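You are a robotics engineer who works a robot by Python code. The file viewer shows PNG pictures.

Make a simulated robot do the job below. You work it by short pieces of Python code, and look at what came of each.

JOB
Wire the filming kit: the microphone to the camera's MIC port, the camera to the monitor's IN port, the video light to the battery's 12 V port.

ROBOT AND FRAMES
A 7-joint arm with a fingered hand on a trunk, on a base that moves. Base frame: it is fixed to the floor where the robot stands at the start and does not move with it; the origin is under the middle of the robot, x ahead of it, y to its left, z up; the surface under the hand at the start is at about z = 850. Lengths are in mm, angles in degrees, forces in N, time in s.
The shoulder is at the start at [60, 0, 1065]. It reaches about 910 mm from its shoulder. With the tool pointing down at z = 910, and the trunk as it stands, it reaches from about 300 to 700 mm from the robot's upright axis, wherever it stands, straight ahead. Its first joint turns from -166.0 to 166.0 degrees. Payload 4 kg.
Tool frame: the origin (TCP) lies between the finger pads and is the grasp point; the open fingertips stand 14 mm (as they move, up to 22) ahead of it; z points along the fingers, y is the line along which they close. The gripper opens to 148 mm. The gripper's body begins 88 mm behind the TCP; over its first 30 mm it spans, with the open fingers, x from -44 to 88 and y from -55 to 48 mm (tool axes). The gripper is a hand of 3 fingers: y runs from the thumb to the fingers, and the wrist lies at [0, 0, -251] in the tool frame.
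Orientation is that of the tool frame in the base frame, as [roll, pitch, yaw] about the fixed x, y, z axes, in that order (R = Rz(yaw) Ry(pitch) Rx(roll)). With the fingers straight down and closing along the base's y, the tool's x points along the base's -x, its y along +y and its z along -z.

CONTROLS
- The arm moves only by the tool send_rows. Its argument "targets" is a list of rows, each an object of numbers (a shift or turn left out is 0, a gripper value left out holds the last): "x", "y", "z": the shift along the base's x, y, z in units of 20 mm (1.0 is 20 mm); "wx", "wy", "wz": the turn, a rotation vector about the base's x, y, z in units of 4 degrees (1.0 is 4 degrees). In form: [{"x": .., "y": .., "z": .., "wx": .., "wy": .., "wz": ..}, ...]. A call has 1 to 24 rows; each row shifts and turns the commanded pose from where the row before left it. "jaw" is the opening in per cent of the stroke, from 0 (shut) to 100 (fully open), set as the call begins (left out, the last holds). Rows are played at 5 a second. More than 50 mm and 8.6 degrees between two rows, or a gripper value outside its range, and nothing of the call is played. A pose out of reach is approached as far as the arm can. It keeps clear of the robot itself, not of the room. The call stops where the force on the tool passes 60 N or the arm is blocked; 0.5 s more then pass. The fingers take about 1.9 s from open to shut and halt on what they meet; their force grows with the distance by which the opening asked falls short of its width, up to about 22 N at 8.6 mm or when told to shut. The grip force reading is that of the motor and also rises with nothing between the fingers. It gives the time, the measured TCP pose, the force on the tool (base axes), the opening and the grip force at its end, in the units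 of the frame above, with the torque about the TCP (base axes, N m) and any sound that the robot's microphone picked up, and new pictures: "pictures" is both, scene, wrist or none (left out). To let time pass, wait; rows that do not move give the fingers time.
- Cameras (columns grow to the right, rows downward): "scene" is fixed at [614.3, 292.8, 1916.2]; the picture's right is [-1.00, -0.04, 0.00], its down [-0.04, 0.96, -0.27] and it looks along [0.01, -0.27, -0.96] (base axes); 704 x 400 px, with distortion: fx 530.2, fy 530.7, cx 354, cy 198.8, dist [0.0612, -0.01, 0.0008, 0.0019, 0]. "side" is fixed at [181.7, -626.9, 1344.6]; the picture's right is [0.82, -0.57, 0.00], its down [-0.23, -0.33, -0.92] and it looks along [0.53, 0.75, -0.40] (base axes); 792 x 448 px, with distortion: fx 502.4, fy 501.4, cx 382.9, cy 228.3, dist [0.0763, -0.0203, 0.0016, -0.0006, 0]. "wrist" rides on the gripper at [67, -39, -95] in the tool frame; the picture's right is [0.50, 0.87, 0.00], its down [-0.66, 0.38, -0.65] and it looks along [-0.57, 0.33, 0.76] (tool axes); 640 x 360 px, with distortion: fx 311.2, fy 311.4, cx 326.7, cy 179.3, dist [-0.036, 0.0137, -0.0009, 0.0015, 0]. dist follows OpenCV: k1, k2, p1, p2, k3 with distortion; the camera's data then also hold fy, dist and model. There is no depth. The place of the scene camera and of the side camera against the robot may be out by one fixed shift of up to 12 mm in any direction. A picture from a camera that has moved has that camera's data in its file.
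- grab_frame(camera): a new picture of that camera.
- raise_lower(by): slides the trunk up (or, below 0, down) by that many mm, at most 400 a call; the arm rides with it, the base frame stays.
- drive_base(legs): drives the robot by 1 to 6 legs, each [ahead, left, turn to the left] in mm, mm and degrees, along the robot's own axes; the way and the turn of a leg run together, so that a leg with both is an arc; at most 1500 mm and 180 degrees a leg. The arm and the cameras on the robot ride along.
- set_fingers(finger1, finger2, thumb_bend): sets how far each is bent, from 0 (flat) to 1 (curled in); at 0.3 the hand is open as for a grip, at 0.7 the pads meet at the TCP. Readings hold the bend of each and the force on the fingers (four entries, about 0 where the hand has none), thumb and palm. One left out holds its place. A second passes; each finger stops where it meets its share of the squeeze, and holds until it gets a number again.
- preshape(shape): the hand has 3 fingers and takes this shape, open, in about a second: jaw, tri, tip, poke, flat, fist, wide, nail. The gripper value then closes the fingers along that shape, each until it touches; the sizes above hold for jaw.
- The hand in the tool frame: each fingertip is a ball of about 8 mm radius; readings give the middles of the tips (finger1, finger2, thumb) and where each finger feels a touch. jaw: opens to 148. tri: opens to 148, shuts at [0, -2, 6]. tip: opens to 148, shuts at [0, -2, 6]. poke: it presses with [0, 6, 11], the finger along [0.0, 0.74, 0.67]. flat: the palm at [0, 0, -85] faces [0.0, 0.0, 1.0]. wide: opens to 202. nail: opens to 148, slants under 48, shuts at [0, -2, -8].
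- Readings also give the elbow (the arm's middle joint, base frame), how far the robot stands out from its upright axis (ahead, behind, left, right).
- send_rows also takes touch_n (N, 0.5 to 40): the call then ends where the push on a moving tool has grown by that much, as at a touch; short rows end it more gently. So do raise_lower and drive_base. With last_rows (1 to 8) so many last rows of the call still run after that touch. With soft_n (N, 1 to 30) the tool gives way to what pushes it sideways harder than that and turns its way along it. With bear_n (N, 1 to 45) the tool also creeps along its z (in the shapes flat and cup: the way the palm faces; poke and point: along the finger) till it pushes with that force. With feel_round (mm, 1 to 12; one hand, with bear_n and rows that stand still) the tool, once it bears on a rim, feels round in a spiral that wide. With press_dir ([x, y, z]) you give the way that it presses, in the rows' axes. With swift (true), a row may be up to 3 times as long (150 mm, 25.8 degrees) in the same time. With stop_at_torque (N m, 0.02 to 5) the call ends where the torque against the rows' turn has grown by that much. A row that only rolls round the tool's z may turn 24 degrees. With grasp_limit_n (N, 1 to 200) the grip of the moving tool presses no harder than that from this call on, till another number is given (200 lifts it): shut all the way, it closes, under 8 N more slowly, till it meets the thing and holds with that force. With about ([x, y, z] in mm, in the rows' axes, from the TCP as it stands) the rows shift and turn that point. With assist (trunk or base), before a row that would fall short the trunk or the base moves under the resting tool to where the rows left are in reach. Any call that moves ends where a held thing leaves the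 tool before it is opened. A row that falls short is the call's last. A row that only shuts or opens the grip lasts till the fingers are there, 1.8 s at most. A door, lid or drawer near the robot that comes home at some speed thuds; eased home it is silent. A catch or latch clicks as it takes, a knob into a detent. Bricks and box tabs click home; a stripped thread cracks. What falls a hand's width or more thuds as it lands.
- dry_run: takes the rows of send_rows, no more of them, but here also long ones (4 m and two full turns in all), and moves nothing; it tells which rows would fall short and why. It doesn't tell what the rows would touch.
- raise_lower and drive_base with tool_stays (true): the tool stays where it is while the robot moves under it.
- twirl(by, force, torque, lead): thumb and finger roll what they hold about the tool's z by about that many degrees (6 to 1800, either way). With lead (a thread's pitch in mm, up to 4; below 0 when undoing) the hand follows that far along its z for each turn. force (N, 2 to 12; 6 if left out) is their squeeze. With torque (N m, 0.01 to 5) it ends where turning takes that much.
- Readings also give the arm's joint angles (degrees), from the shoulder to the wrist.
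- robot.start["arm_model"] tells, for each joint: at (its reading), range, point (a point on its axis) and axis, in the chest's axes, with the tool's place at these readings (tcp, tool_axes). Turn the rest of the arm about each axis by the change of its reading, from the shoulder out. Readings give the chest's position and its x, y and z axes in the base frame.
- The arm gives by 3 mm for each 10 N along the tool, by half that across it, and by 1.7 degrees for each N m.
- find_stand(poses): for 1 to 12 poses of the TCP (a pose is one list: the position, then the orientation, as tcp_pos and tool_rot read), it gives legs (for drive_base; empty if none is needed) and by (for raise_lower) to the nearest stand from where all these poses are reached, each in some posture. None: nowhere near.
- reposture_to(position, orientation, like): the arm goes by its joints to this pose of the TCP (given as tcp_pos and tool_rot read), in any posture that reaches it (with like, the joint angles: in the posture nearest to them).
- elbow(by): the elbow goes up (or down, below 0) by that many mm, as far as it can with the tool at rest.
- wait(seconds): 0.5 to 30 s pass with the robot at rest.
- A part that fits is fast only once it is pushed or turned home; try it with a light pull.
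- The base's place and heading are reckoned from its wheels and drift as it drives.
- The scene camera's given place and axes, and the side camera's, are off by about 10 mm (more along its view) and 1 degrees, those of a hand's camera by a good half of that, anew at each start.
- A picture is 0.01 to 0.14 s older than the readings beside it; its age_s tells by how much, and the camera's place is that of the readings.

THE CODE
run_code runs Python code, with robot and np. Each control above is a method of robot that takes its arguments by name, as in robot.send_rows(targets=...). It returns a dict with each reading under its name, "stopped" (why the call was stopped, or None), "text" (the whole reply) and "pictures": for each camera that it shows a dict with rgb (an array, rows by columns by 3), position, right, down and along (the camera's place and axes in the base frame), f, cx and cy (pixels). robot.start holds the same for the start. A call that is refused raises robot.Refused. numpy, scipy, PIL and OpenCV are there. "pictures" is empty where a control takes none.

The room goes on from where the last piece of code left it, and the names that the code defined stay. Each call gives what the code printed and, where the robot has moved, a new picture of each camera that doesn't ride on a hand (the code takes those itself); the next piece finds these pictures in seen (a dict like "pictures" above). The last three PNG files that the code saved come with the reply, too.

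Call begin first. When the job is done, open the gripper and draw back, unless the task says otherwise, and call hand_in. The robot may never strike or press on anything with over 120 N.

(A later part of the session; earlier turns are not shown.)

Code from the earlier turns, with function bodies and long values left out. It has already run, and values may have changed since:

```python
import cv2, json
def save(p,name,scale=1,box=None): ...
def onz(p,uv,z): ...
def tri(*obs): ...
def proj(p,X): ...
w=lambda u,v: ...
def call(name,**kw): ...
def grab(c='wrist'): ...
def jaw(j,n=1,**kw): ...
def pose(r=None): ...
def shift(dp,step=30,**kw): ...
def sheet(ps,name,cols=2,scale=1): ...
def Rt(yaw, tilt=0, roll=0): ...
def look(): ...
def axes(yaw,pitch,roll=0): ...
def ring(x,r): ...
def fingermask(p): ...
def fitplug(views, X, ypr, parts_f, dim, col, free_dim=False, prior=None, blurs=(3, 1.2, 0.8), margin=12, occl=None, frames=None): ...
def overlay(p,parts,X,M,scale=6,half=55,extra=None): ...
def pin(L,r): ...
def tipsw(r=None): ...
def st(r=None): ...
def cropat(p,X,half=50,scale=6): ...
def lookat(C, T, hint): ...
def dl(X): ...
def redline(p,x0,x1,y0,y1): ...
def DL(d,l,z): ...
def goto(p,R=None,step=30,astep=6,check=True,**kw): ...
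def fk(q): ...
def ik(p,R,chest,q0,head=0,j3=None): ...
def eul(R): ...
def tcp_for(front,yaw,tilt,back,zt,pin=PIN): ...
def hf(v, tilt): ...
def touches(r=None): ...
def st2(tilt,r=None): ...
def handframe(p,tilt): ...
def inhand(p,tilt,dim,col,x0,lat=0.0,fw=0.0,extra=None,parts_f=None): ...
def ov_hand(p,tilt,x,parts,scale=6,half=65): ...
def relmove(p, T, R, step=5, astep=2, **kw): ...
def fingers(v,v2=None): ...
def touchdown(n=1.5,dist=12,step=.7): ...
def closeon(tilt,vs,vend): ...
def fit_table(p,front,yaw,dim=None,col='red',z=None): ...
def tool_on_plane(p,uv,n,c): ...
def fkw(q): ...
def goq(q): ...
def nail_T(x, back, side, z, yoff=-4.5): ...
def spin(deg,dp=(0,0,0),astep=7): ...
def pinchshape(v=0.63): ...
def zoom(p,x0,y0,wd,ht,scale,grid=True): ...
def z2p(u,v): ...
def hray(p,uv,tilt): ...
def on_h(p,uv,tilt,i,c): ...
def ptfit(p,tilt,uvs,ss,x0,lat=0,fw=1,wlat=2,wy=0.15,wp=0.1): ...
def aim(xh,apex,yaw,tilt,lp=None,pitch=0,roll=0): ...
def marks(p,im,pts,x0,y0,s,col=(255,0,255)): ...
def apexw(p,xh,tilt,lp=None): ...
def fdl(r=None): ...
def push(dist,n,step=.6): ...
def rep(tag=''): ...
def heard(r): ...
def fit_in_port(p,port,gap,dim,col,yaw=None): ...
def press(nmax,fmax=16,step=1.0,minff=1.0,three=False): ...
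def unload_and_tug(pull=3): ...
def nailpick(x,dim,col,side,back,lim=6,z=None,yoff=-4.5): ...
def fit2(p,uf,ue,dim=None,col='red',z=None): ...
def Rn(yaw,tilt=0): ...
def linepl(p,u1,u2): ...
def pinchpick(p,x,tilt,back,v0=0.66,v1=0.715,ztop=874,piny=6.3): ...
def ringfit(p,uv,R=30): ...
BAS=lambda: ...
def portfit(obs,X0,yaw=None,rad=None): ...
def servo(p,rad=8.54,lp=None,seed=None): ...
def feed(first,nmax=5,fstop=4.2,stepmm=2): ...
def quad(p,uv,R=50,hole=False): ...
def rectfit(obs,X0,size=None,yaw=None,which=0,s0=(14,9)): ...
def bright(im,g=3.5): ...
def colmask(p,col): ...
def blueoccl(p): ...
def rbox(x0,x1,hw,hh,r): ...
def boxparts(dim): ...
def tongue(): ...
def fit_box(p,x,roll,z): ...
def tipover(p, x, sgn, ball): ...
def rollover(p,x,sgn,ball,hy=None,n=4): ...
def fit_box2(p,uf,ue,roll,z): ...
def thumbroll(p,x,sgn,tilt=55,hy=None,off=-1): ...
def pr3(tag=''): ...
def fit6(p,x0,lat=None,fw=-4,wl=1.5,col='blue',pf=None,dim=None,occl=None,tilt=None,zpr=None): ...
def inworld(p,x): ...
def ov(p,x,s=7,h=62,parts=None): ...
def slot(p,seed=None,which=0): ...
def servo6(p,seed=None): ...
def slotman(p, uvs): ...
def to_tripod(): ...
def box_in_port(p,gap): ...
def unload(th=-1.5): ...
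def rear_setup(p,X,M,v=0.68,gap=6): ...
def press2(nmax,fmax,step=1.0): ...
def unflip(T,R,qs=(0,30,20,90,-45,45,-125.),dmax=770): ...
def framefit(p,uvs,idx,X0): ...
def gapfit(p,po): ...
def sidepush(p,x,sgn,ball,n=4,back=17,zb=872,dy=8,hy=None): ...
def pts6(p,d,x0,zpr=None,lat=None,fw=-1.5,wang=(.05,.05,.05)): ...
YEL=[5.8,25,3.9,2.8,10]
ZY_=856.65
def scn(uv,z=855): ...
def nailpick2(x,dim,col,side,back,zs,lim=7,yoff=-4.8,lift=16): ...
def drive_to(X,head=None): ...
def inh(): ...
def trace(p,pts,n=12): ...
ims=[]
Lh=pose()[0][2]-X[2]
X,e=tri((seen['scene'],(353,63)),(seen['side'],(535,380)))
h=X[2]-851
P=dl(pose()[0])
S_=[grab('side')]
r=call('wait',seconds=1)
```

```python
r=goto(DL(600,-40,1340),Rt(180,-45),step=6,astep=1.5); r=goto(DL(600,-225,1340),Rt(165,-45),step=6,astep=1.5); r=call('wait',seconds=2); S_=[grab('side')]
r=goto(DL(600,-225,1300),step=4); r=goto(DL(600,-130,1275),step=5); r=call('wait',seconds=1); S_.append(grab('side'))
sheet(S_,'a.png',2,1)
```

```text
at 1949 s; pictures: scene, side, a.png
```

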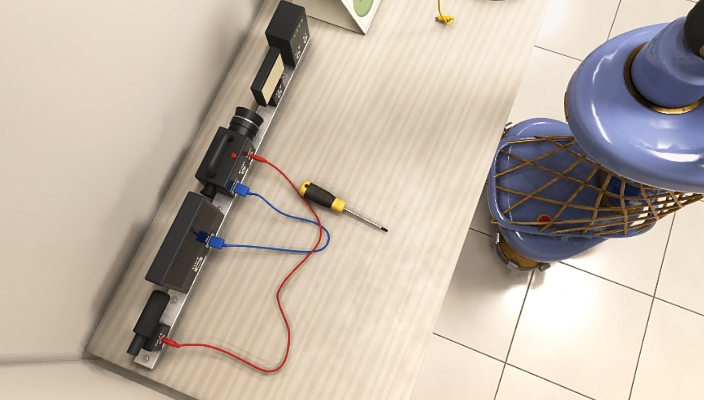

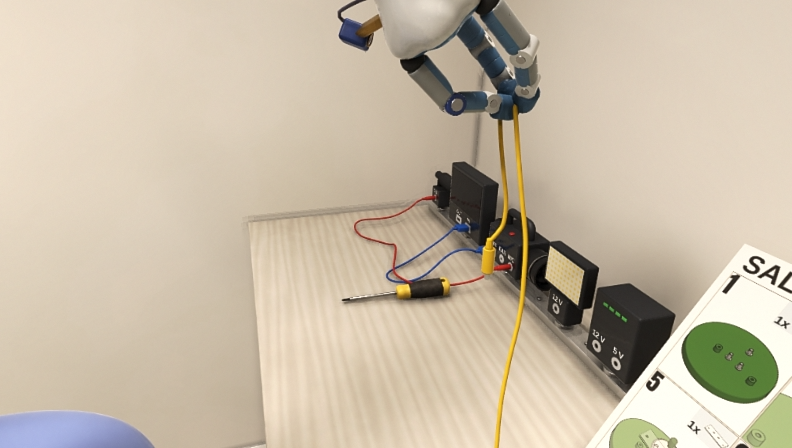

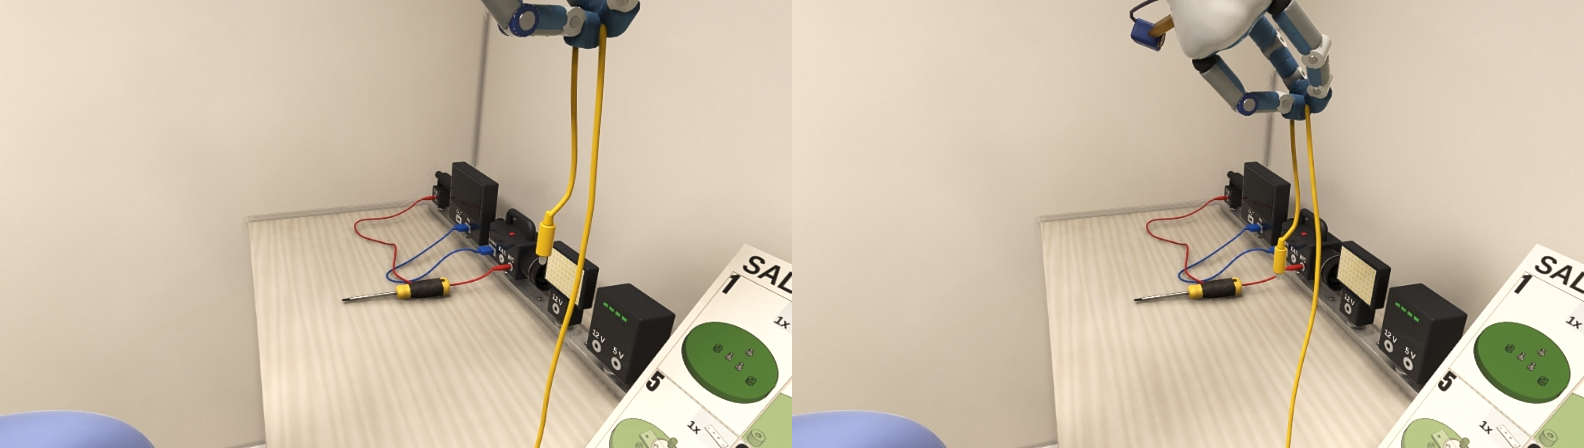

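```python
print(scn((445,20)))
S_=[]
for d_,l_,z_,t_ in [(605,-40,1215,-40),(610,30,1140,-30),(615,80,1070,-20)]:
    r=goto(DL(d_,l_,z_),Rt(170,t_),step=6,astep=1.5); r=call('wait',seconds=1); S_.append(zoom(grab('scene'),280,0,260,240,2,False))
sheet(S_,'a.png',3)
```

```text
[ 555.3 -259.4]
at 1967 s; pictures: scene, side, a.png
```

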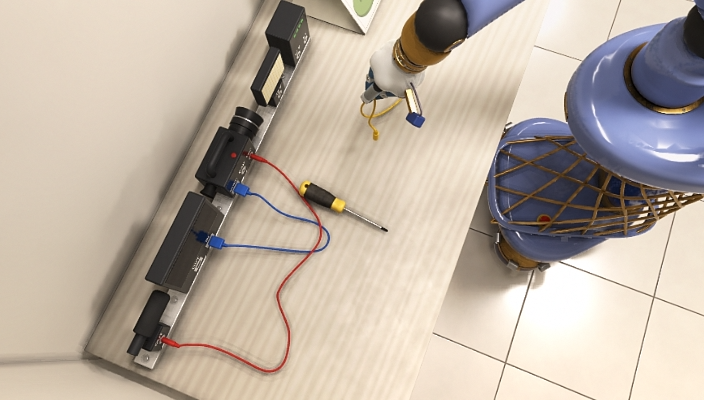

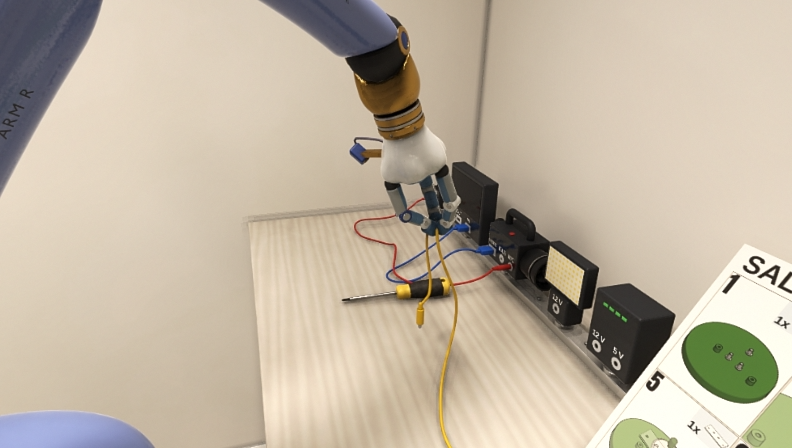

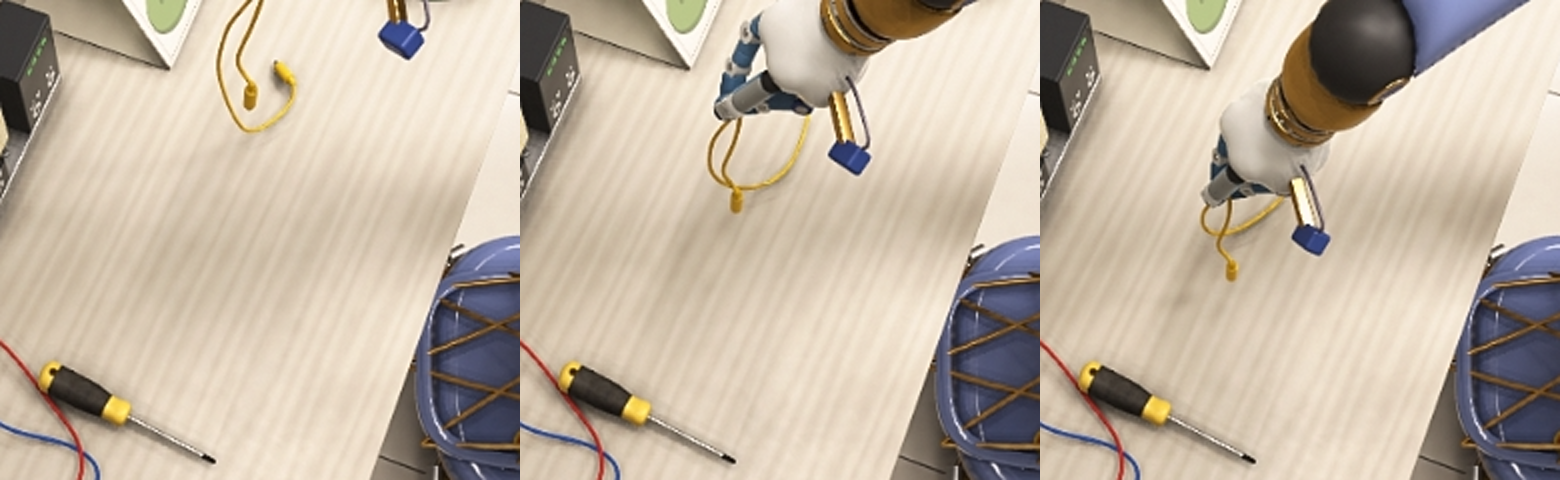

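```python
S_=[]
for d_,l_,z_,t_ in [(620,105,1012,-10),(655,95,950,-3),(675,80,900,0)]:
    r=goto(DL(d_,l_,z_),Rt(170,t_),step=5,astep=1.5); r=call('wait',seconds=1); S_.append(zoom(grab('side'),300,220,300,228,2,False))
sheet(S_,'a.png',3); print(r['joint angles'],r['trunk travel left (down, up)'])
```

```text
[2.2, 64.9, 24.5, 51.6, -24.0, 67.4, 29.0] [-567.0, 23.0]
at 1979 s; pictures: scene, side, a.png
```

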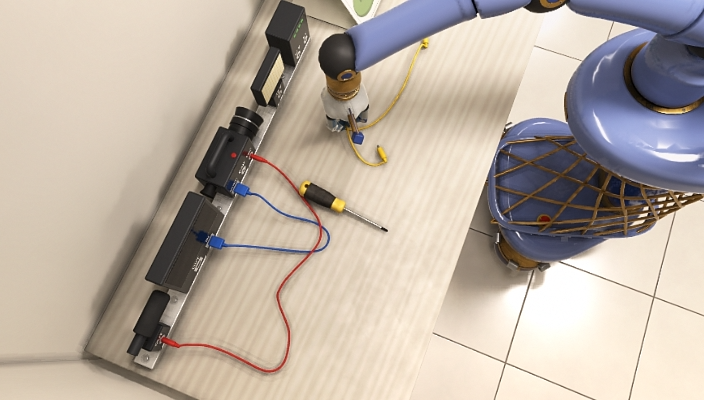

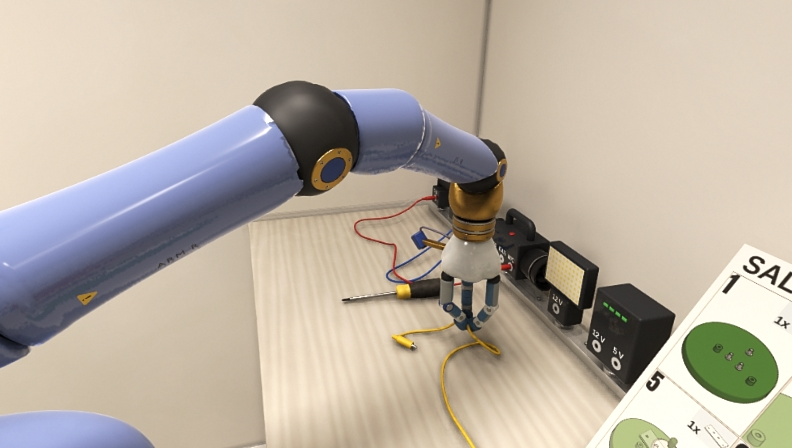

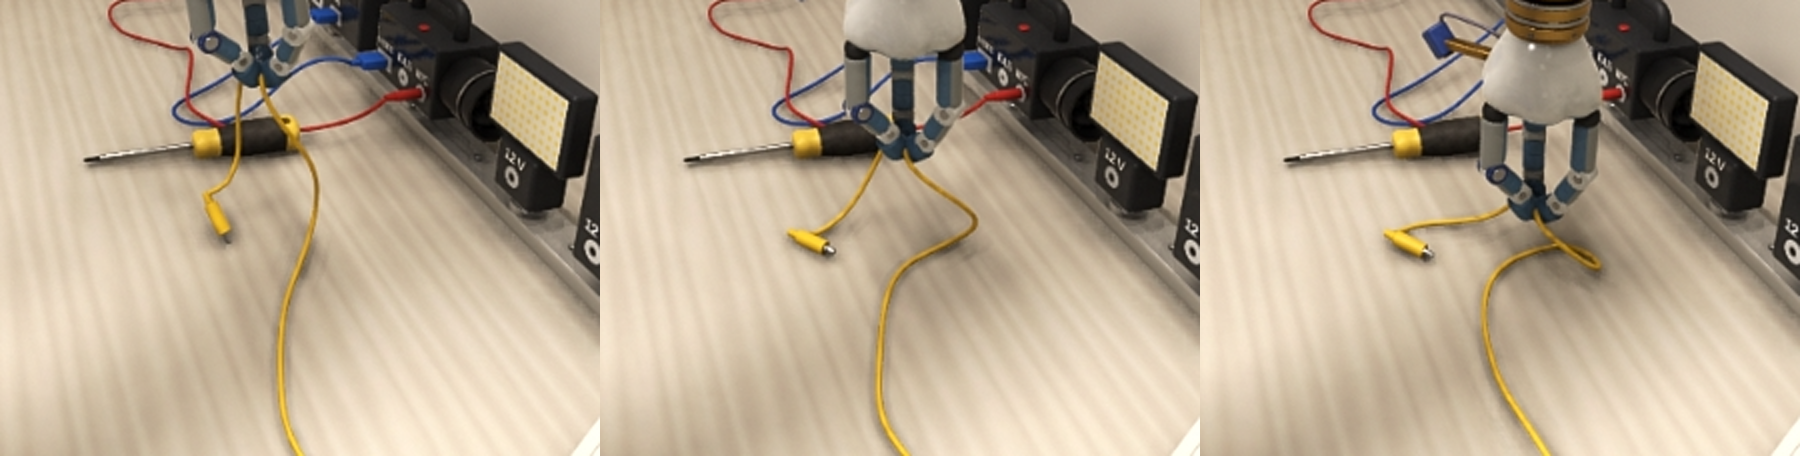

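```python
r=goto(DL(685,125,895),step=4); r=goto(DL(685,130,872),step=3); S_=[zoom(grab('side'),300,220,300,228,2,False)]
r=jaw(10,4); r=jaw(22,4); r=call('wait',seconds=1); S_.append(zoom(grab('side'),300,220,300,228,2,False))
r=shift([0,0,30],step=4); r=call('wait',seconds=.5); q=look(); r=shift([0,0,70],step=10); S_.append(zoom(grab('side'),300,220,300,228,2,False))
sheet(S_,'a.png',3); save(q,'b.png',1.5)
```

```text
at 1992 s; pictures: scene, side, a.png, b.png
```

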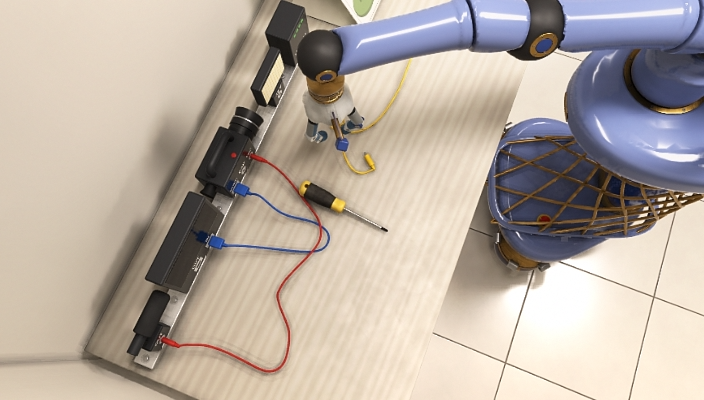

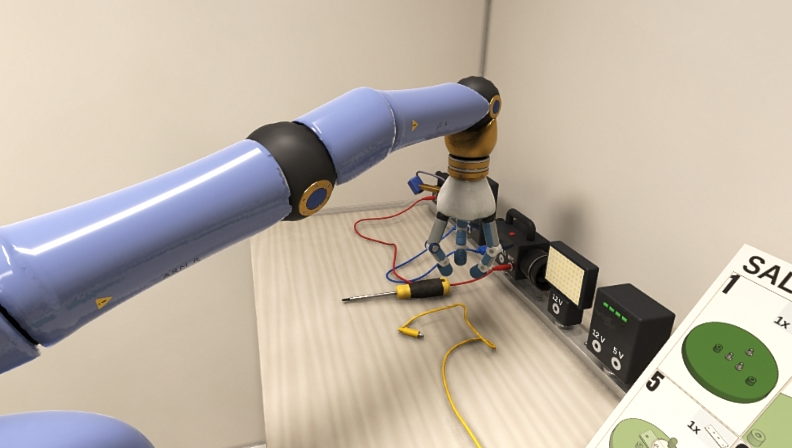

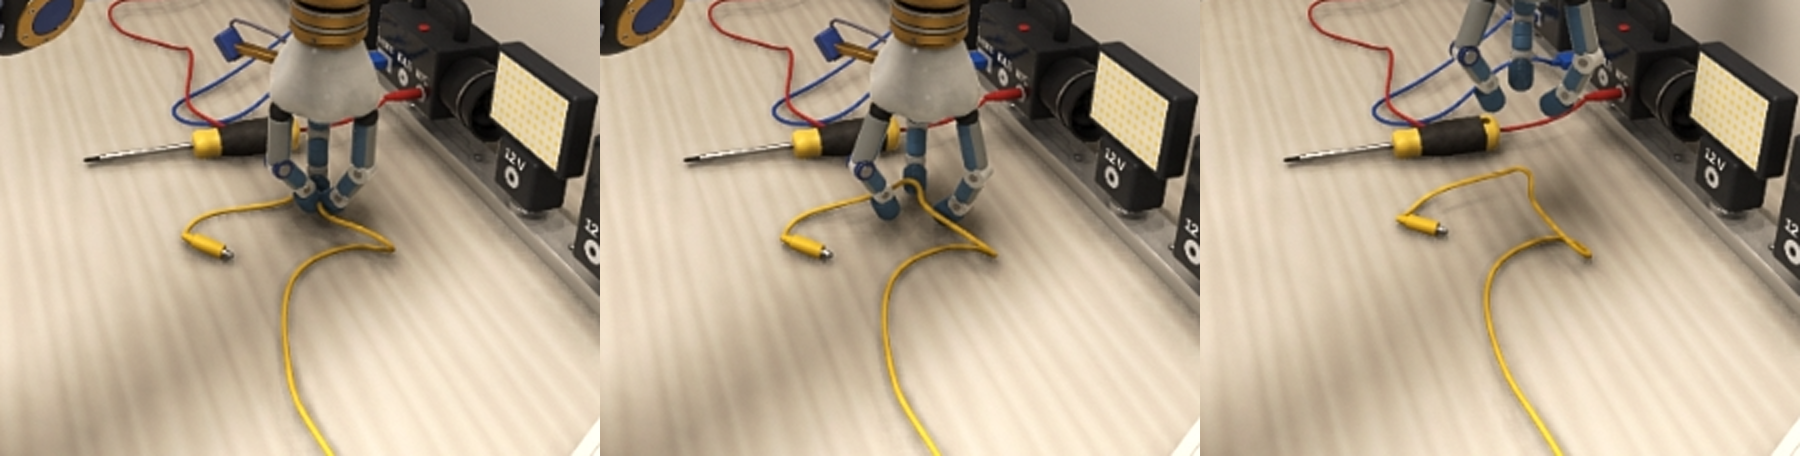

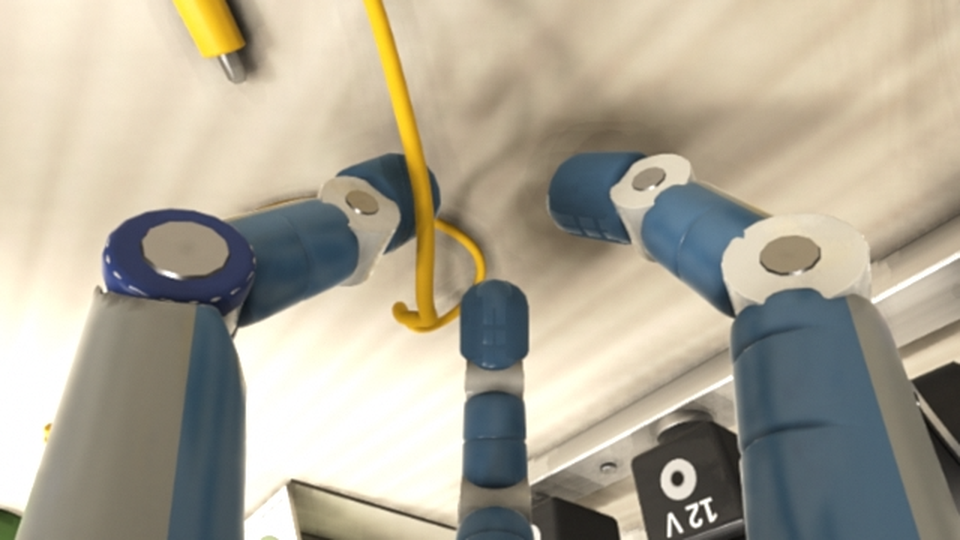

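```python
r=goto(DL(600,40,1090),Rt(220,0),step=20); r=call('raise_lower',by=-80); print(r['tcp_pos'],r['chest position'],r['joint angles'])
r=call('preshape',shape='nail'); r=jaw(100,1,grasp_limit_n=7); r=call('wait',seconds=.5)
H1=look(); save(H1,'a.png',2)
r=goto(DL(600,-130,1010),Rt(250,0),step=20); r=call('wait',seconds=.5); H2=look(); save(H2,'b.png',2); print(r['joint angles'])
```

```text
[577.1, -164.7, 1010.2] [-12.9, -244.7, 1053.7] [16.1, 38.8, 40.7, 72.4, -24.8, 77.5, -15.3]
[43.7, 30.9, 48.4, 87.8, -24.0, 72.4, -61.2]
at 2000 s; pictures: scene, side, a.png, b.png
```

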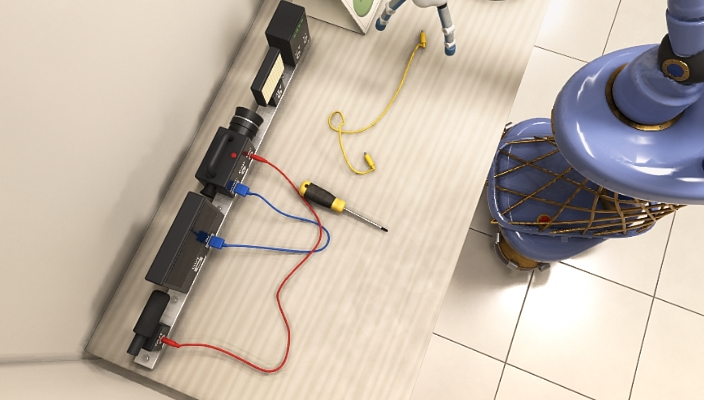

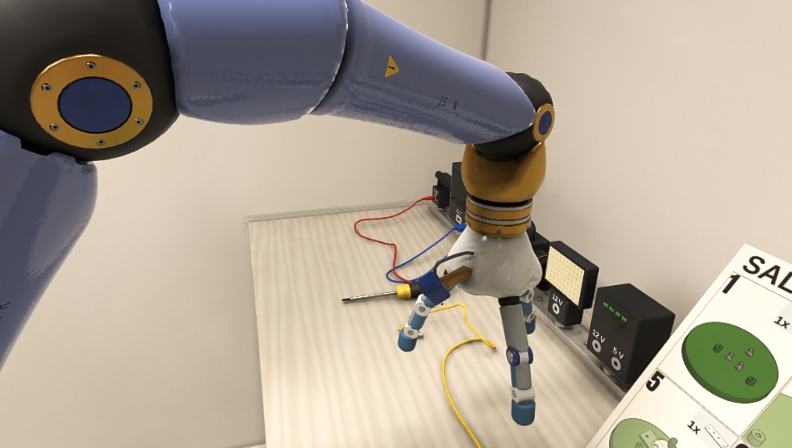

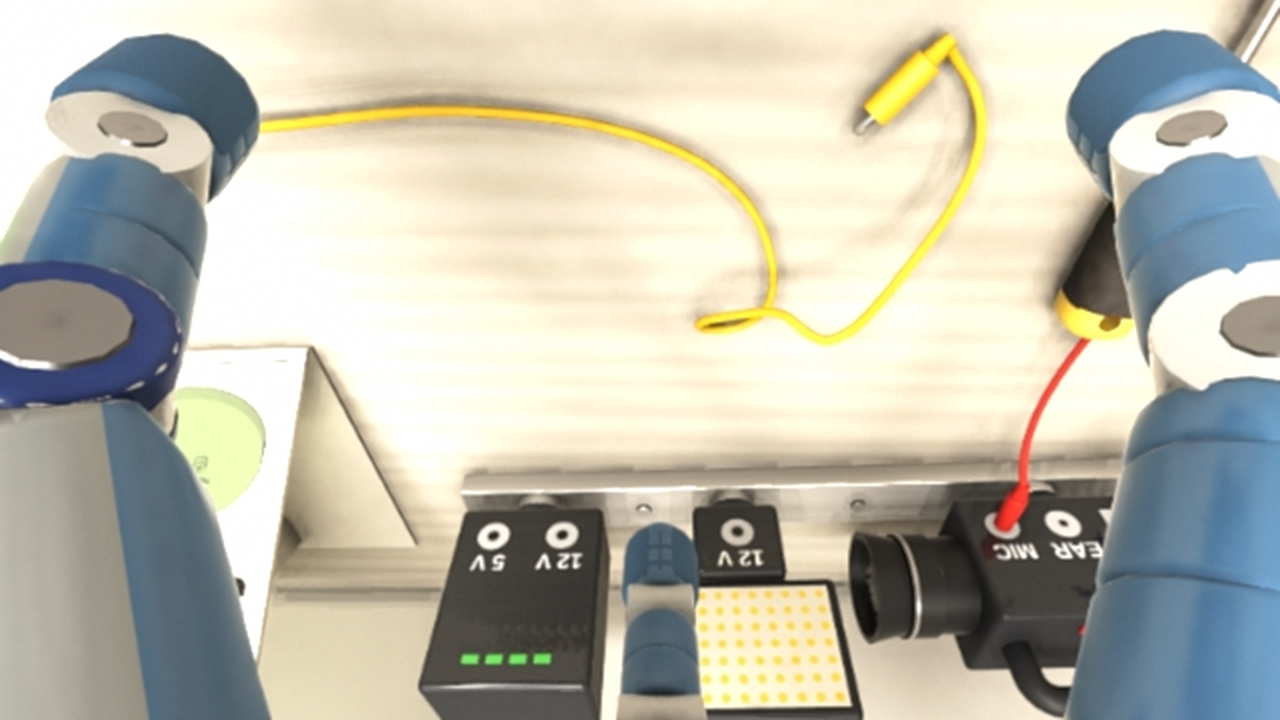

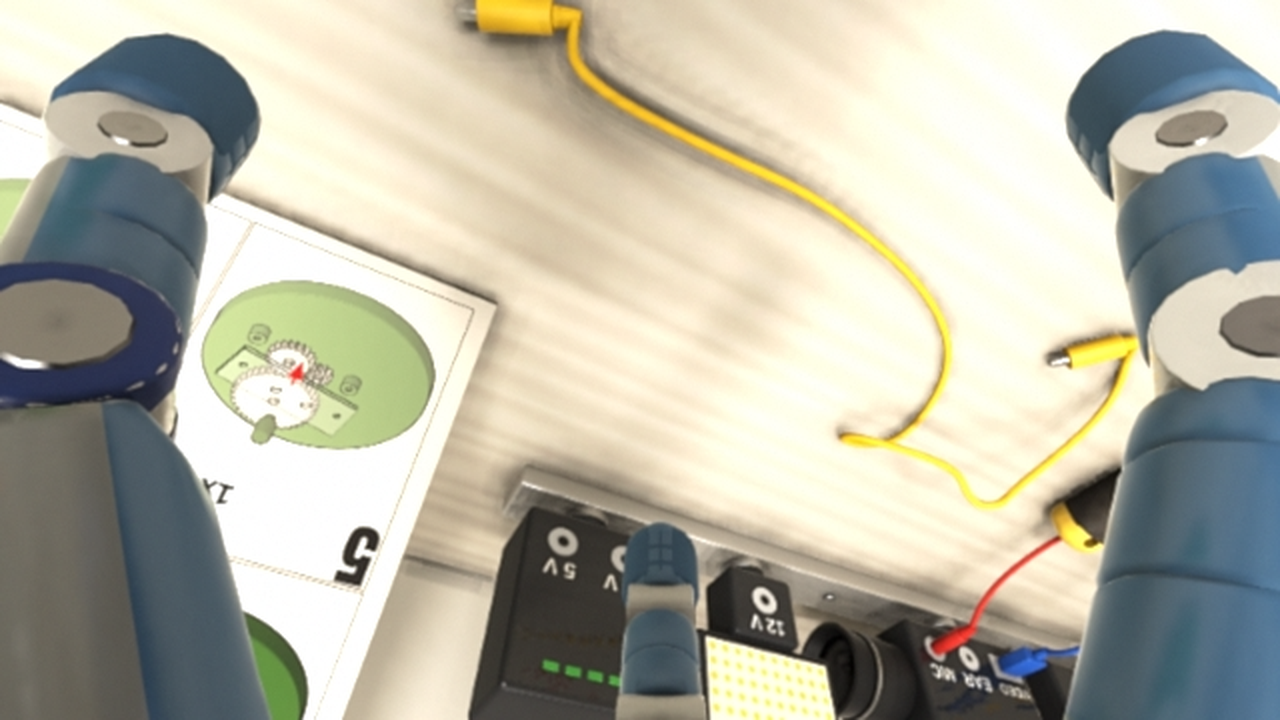

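```python
for k,(a,b) in dict(light=((737,531),(764,600)),v5=((493,535),(563,541)),mic=((1001,523),(937,648)),leaf=((311,347),(497,303)),kink=((826,340),(988,505)),loop=((699,325),(842,438)),panel=((834,582),(827,664))).items():
    X,e=tri((H1,w(*a)),(H2,w(*b))); print(k,X,dl(X),e)
for k,uv in dict(light=(737,531),b12=(562,535),v5=(493,535)).items(): print(k,dl(onz(H1,w(*uv),900)))
f=onz(H1,w(872,116),ZY_); e=onz(H1,w(948,40),ZY_); xb=fit_table(H1,f,np.degrees(np.arctan2(*(f-e)[1::-1])),YEL,'yellow',ZY_); print('B',xb,dl(xb[:3]))
f=onz(H2,w(478,14),ZY_); e=onz(H2,w(580,18),ZY_); xa=np.r_[f,np.degrees(np.arctan2(*(f-e)[1::-1])),0]; print('A',xa,dl(xa[:3]))
print('handle',dl(onz(H1,w(1058,300),865)))
```

```text
light [ 811.4 -203.7  897.6] [832.9  78.8 897.6] [0.3 0.3]
v5 [ 766.8 -337.1  898.7] [835.3 -61.8 898.7] [0.4 0.4]
mic [853.7 -62.3 898.5] [825.5 226.2 898.5] [0.2 0.2]
leaf [ 640.  -385.4  850.9] [ 731.9 -149.6  850.9] [0.8 0.8]
kink [ 673.3 -131.3  912.3] [678.5 101.  912.3] [0.8 0.8]
loop [ 694.2 -186.9  856.6] [716.8  55.5 856.6] [0.8 0.8]
panel [ 834.1 -158.1  925.7] [839.  129.4 925.7] [0.5 0.5]
light [829.7  78.4 900. ]
b12 [833.7 -21.3 900. ]
v5 [834.  -61.3 900. ]
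B [617.7 -91.8 856.7 -59.6  -0.2] [612.9 119.6 856.7]
A [ 509.2 -392.2  856.6  -82.3    0. ] [ 610.9 -199.7  856.6]
handle [696.  220.6 865. ]
at 2000 s; pictures: none, as the robot has not moved
```

```python
LIGHT=np.array([811.4,-203.7,898.6]); BAT=DL(834.6,-21.4,898.8)
r=goto(DL(660,85,990),Rt(198,0),step=20); r=call('preshape',shape='jaw'); r=jaw(26,6,grasp_limit_n=5)
r=goto(DL(678,99,945),step=10); r=call('wait',seconds=.5); p=look()
im=p['rgb'].copy(); u=proj(p,DL(678.5,101,912.3))[0]; cv2.circle(im,(int(u[0]),int(u[1])),2,(255,0,255),-1); save(im,'a.png',2)
```

```text
at 2010 s; pictures: scene, side, a.png
```

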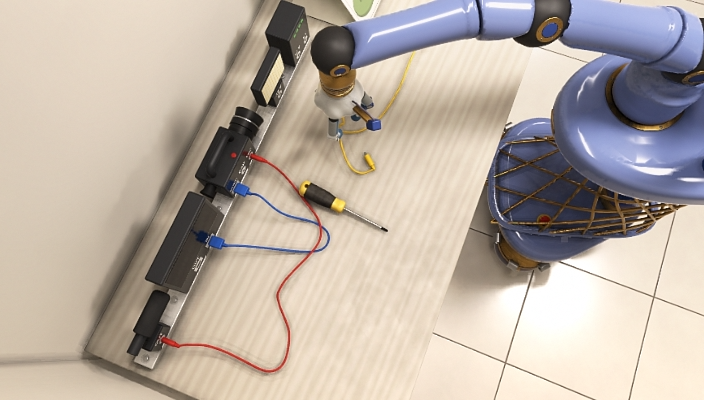

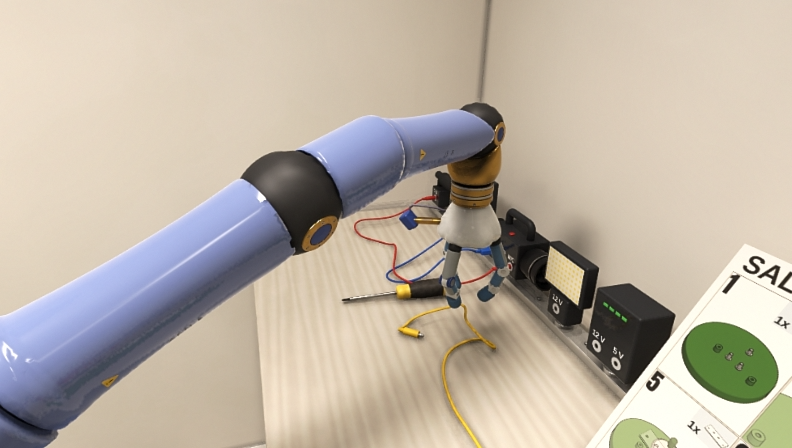

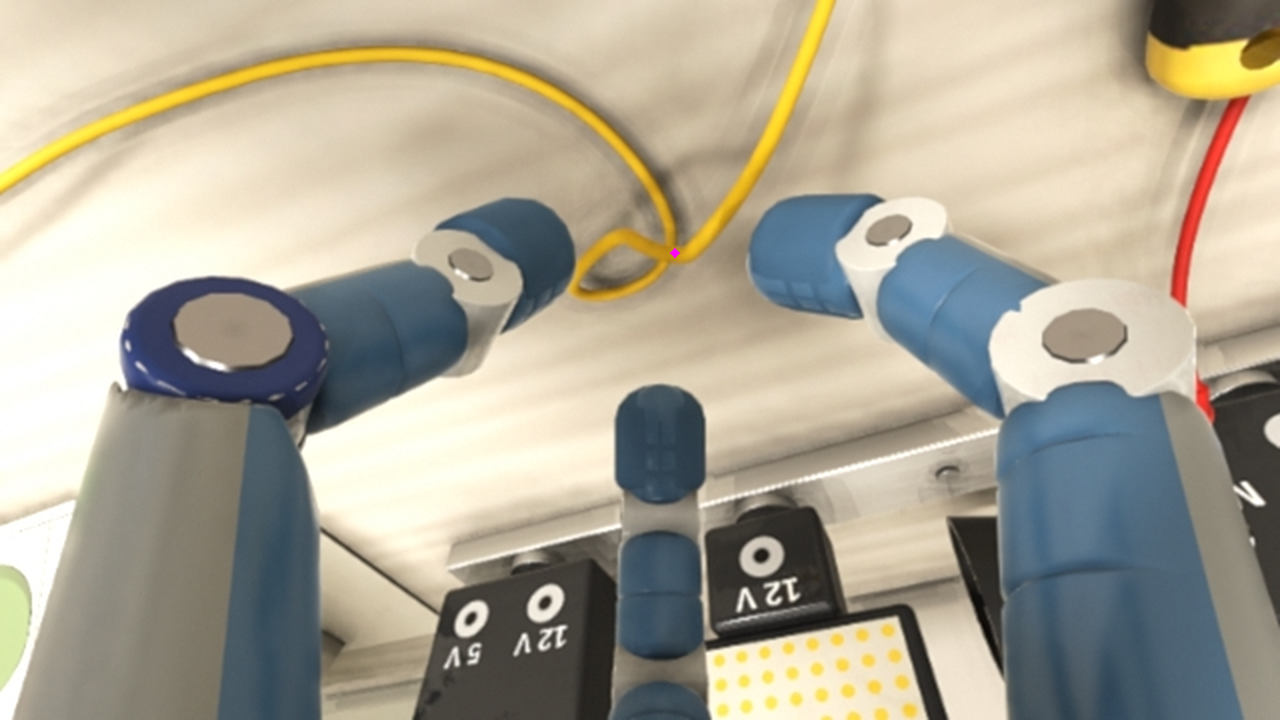

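```python
r=goto(DL(677,96,900),step=6); r=jaw(0,10); q=look()
S_=[]
for d_,l_,z_,yw in [(620,90,905,190),(560,75,900,175),(500,60,890,165)]:
    r=goto(DL(d_,l_,z_),Rt(yw,0),step=6,astep=2); r=call('wait',seconds=.5); S_.append(zoom(grab('side'),260,220,300,228,2,False))
sheet(S_,'a.png',3); save(look(),'b.png',1.5)
```

```text
at 2024 s; pictures: scene, side, a.png, b.png
```

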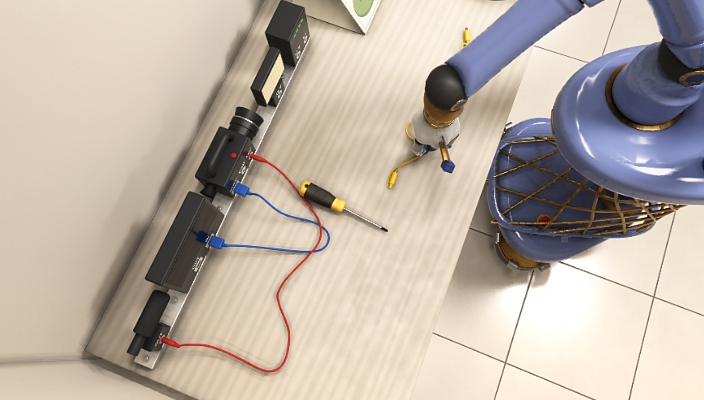

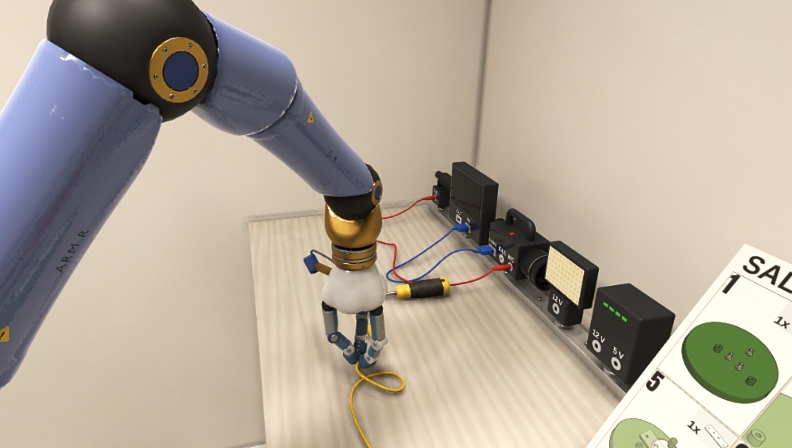

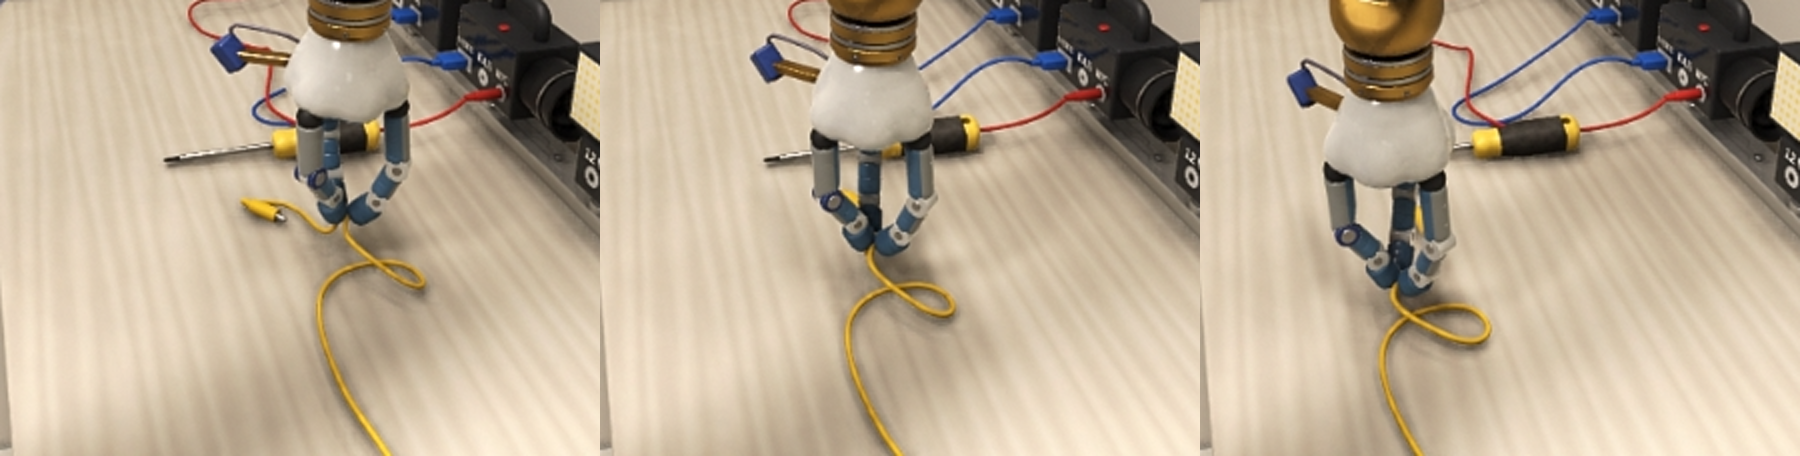

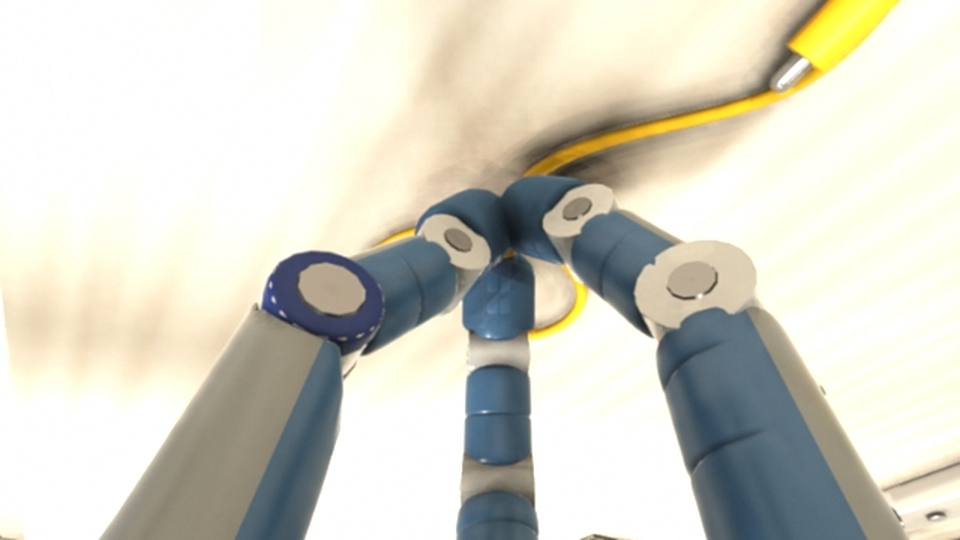

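```python
r=goto(DL(520,55,878),step=4); r=jaw(10,4); r=jaw(26,4); r=call('wait',seconds=.5)
r=shift([0,0,40],step=4); r=shift([0,0,60],step=10); S1=grab('side')
r=goto(DL(520,100,990),Rt(215,0),step=15); r=call('preshape',shape='nail'); r=jaw(70,1,grasp_limit_n=7); r=call('wait',seconds=.5); H3=look(); save(H3,'a.png',2); save(S1,'b.png',1.5)
```

```text
at 2038 s; pictures: scene, side, a.png, b.png
```

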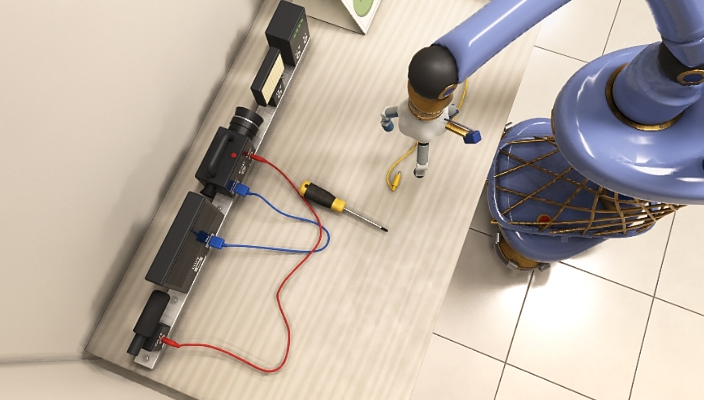

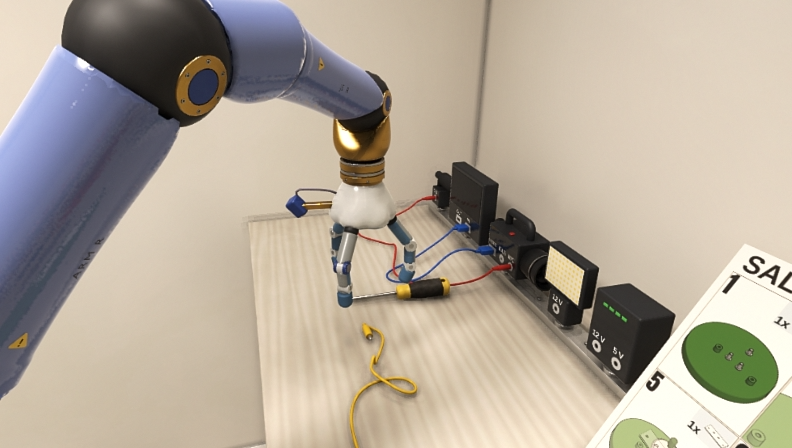

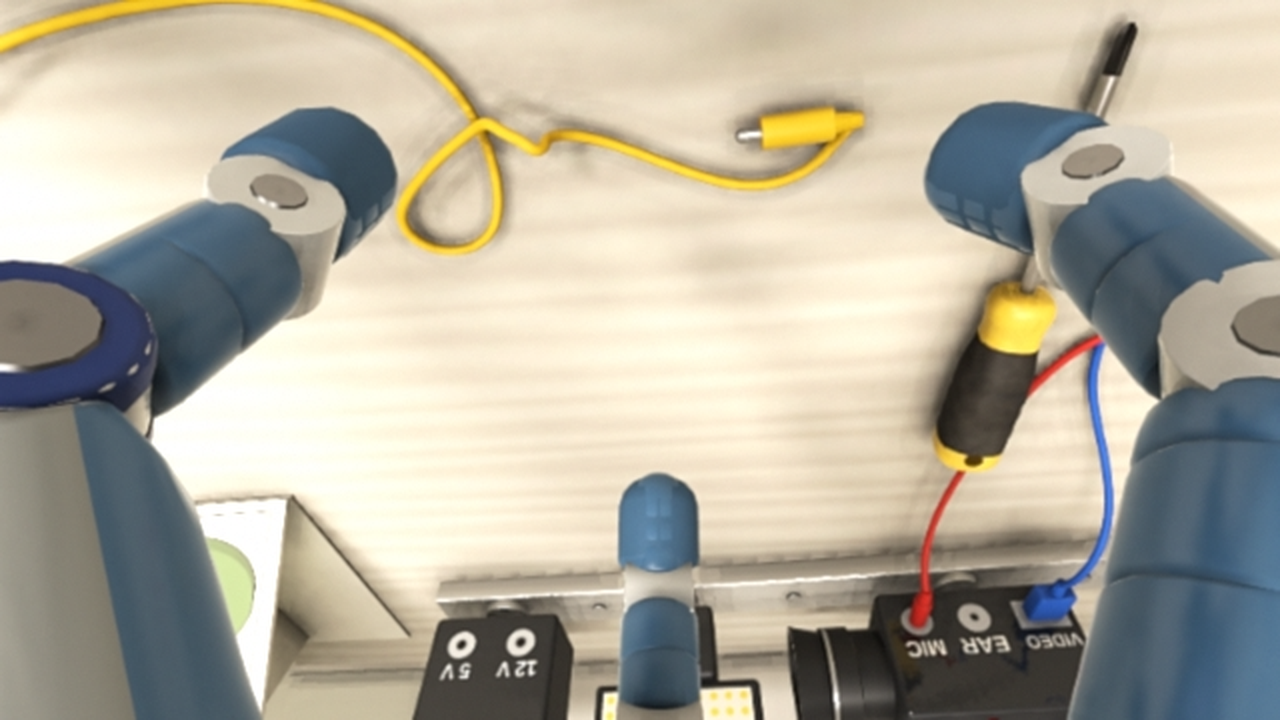

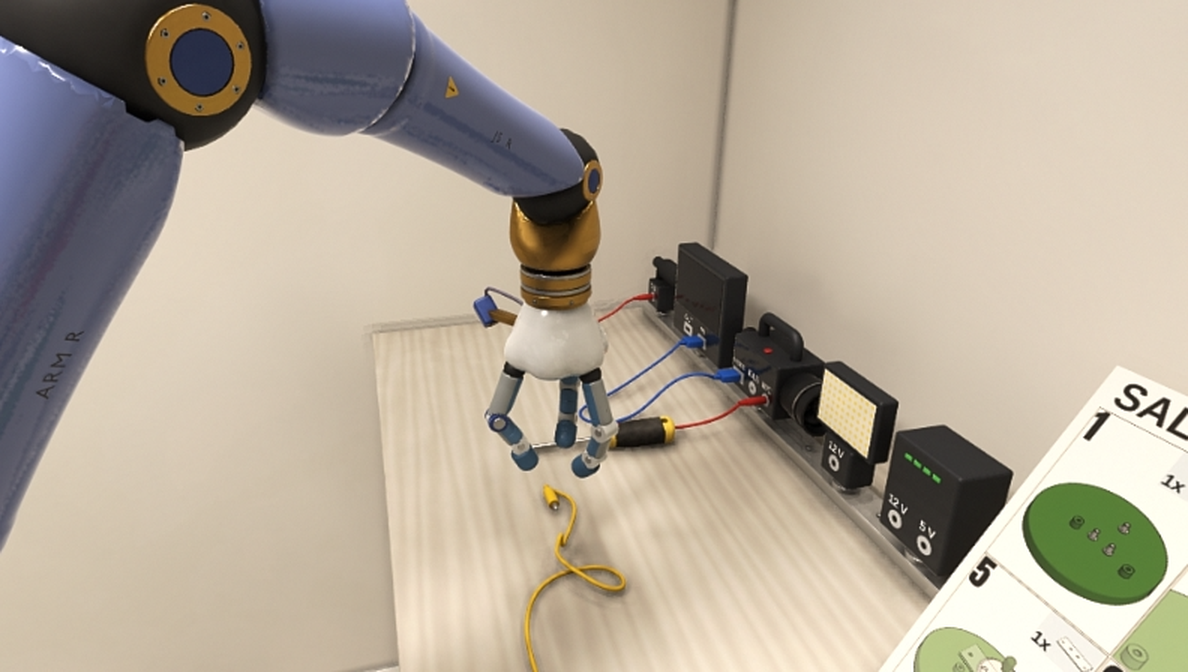

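```python
f=onz(H3,w(763,132),ZY_); e=onz(H3,w(862,120),ZY_); xb=fit_table(H3,f,np.degrees(np.arctan2(*(f-e)[1::-1])),YEL,'yellow',ZY_); print('B',xb,dl(xb[:3]))
Mb=axes(xb[3],0)
for uv in [(838,142),(810,168),(775,183),(740,184),(700,176)]: print((onz(H3,w(*uv),853.5)-xb[:3])@Mb)
r=jaw(20,6)
T,R=nail_T(xb,11,-1,900,-4.8); r=goto(T,R,step=10,astep=4); r=call('wait',seconds=.5); p=look(); save(p,'a.png',2); print(r['joint angles'])
```

```text
B [ 547.6  -50.4  856.7 -108.2    0.1] [533.  135.3 856.7]
[-27.7   8.1  -3.2]
[-17.9  17.1  -3.2]
[-4.7 21.7 -3.2]
[ 8.7 20.6 -3.2]
[23.8 15.5 -3.2]
[-5.4, 43.5, 24.7, 78.7, -19.2, 62.0, 52.3]
at 2045 s; pictures: scene, side, a.png
```

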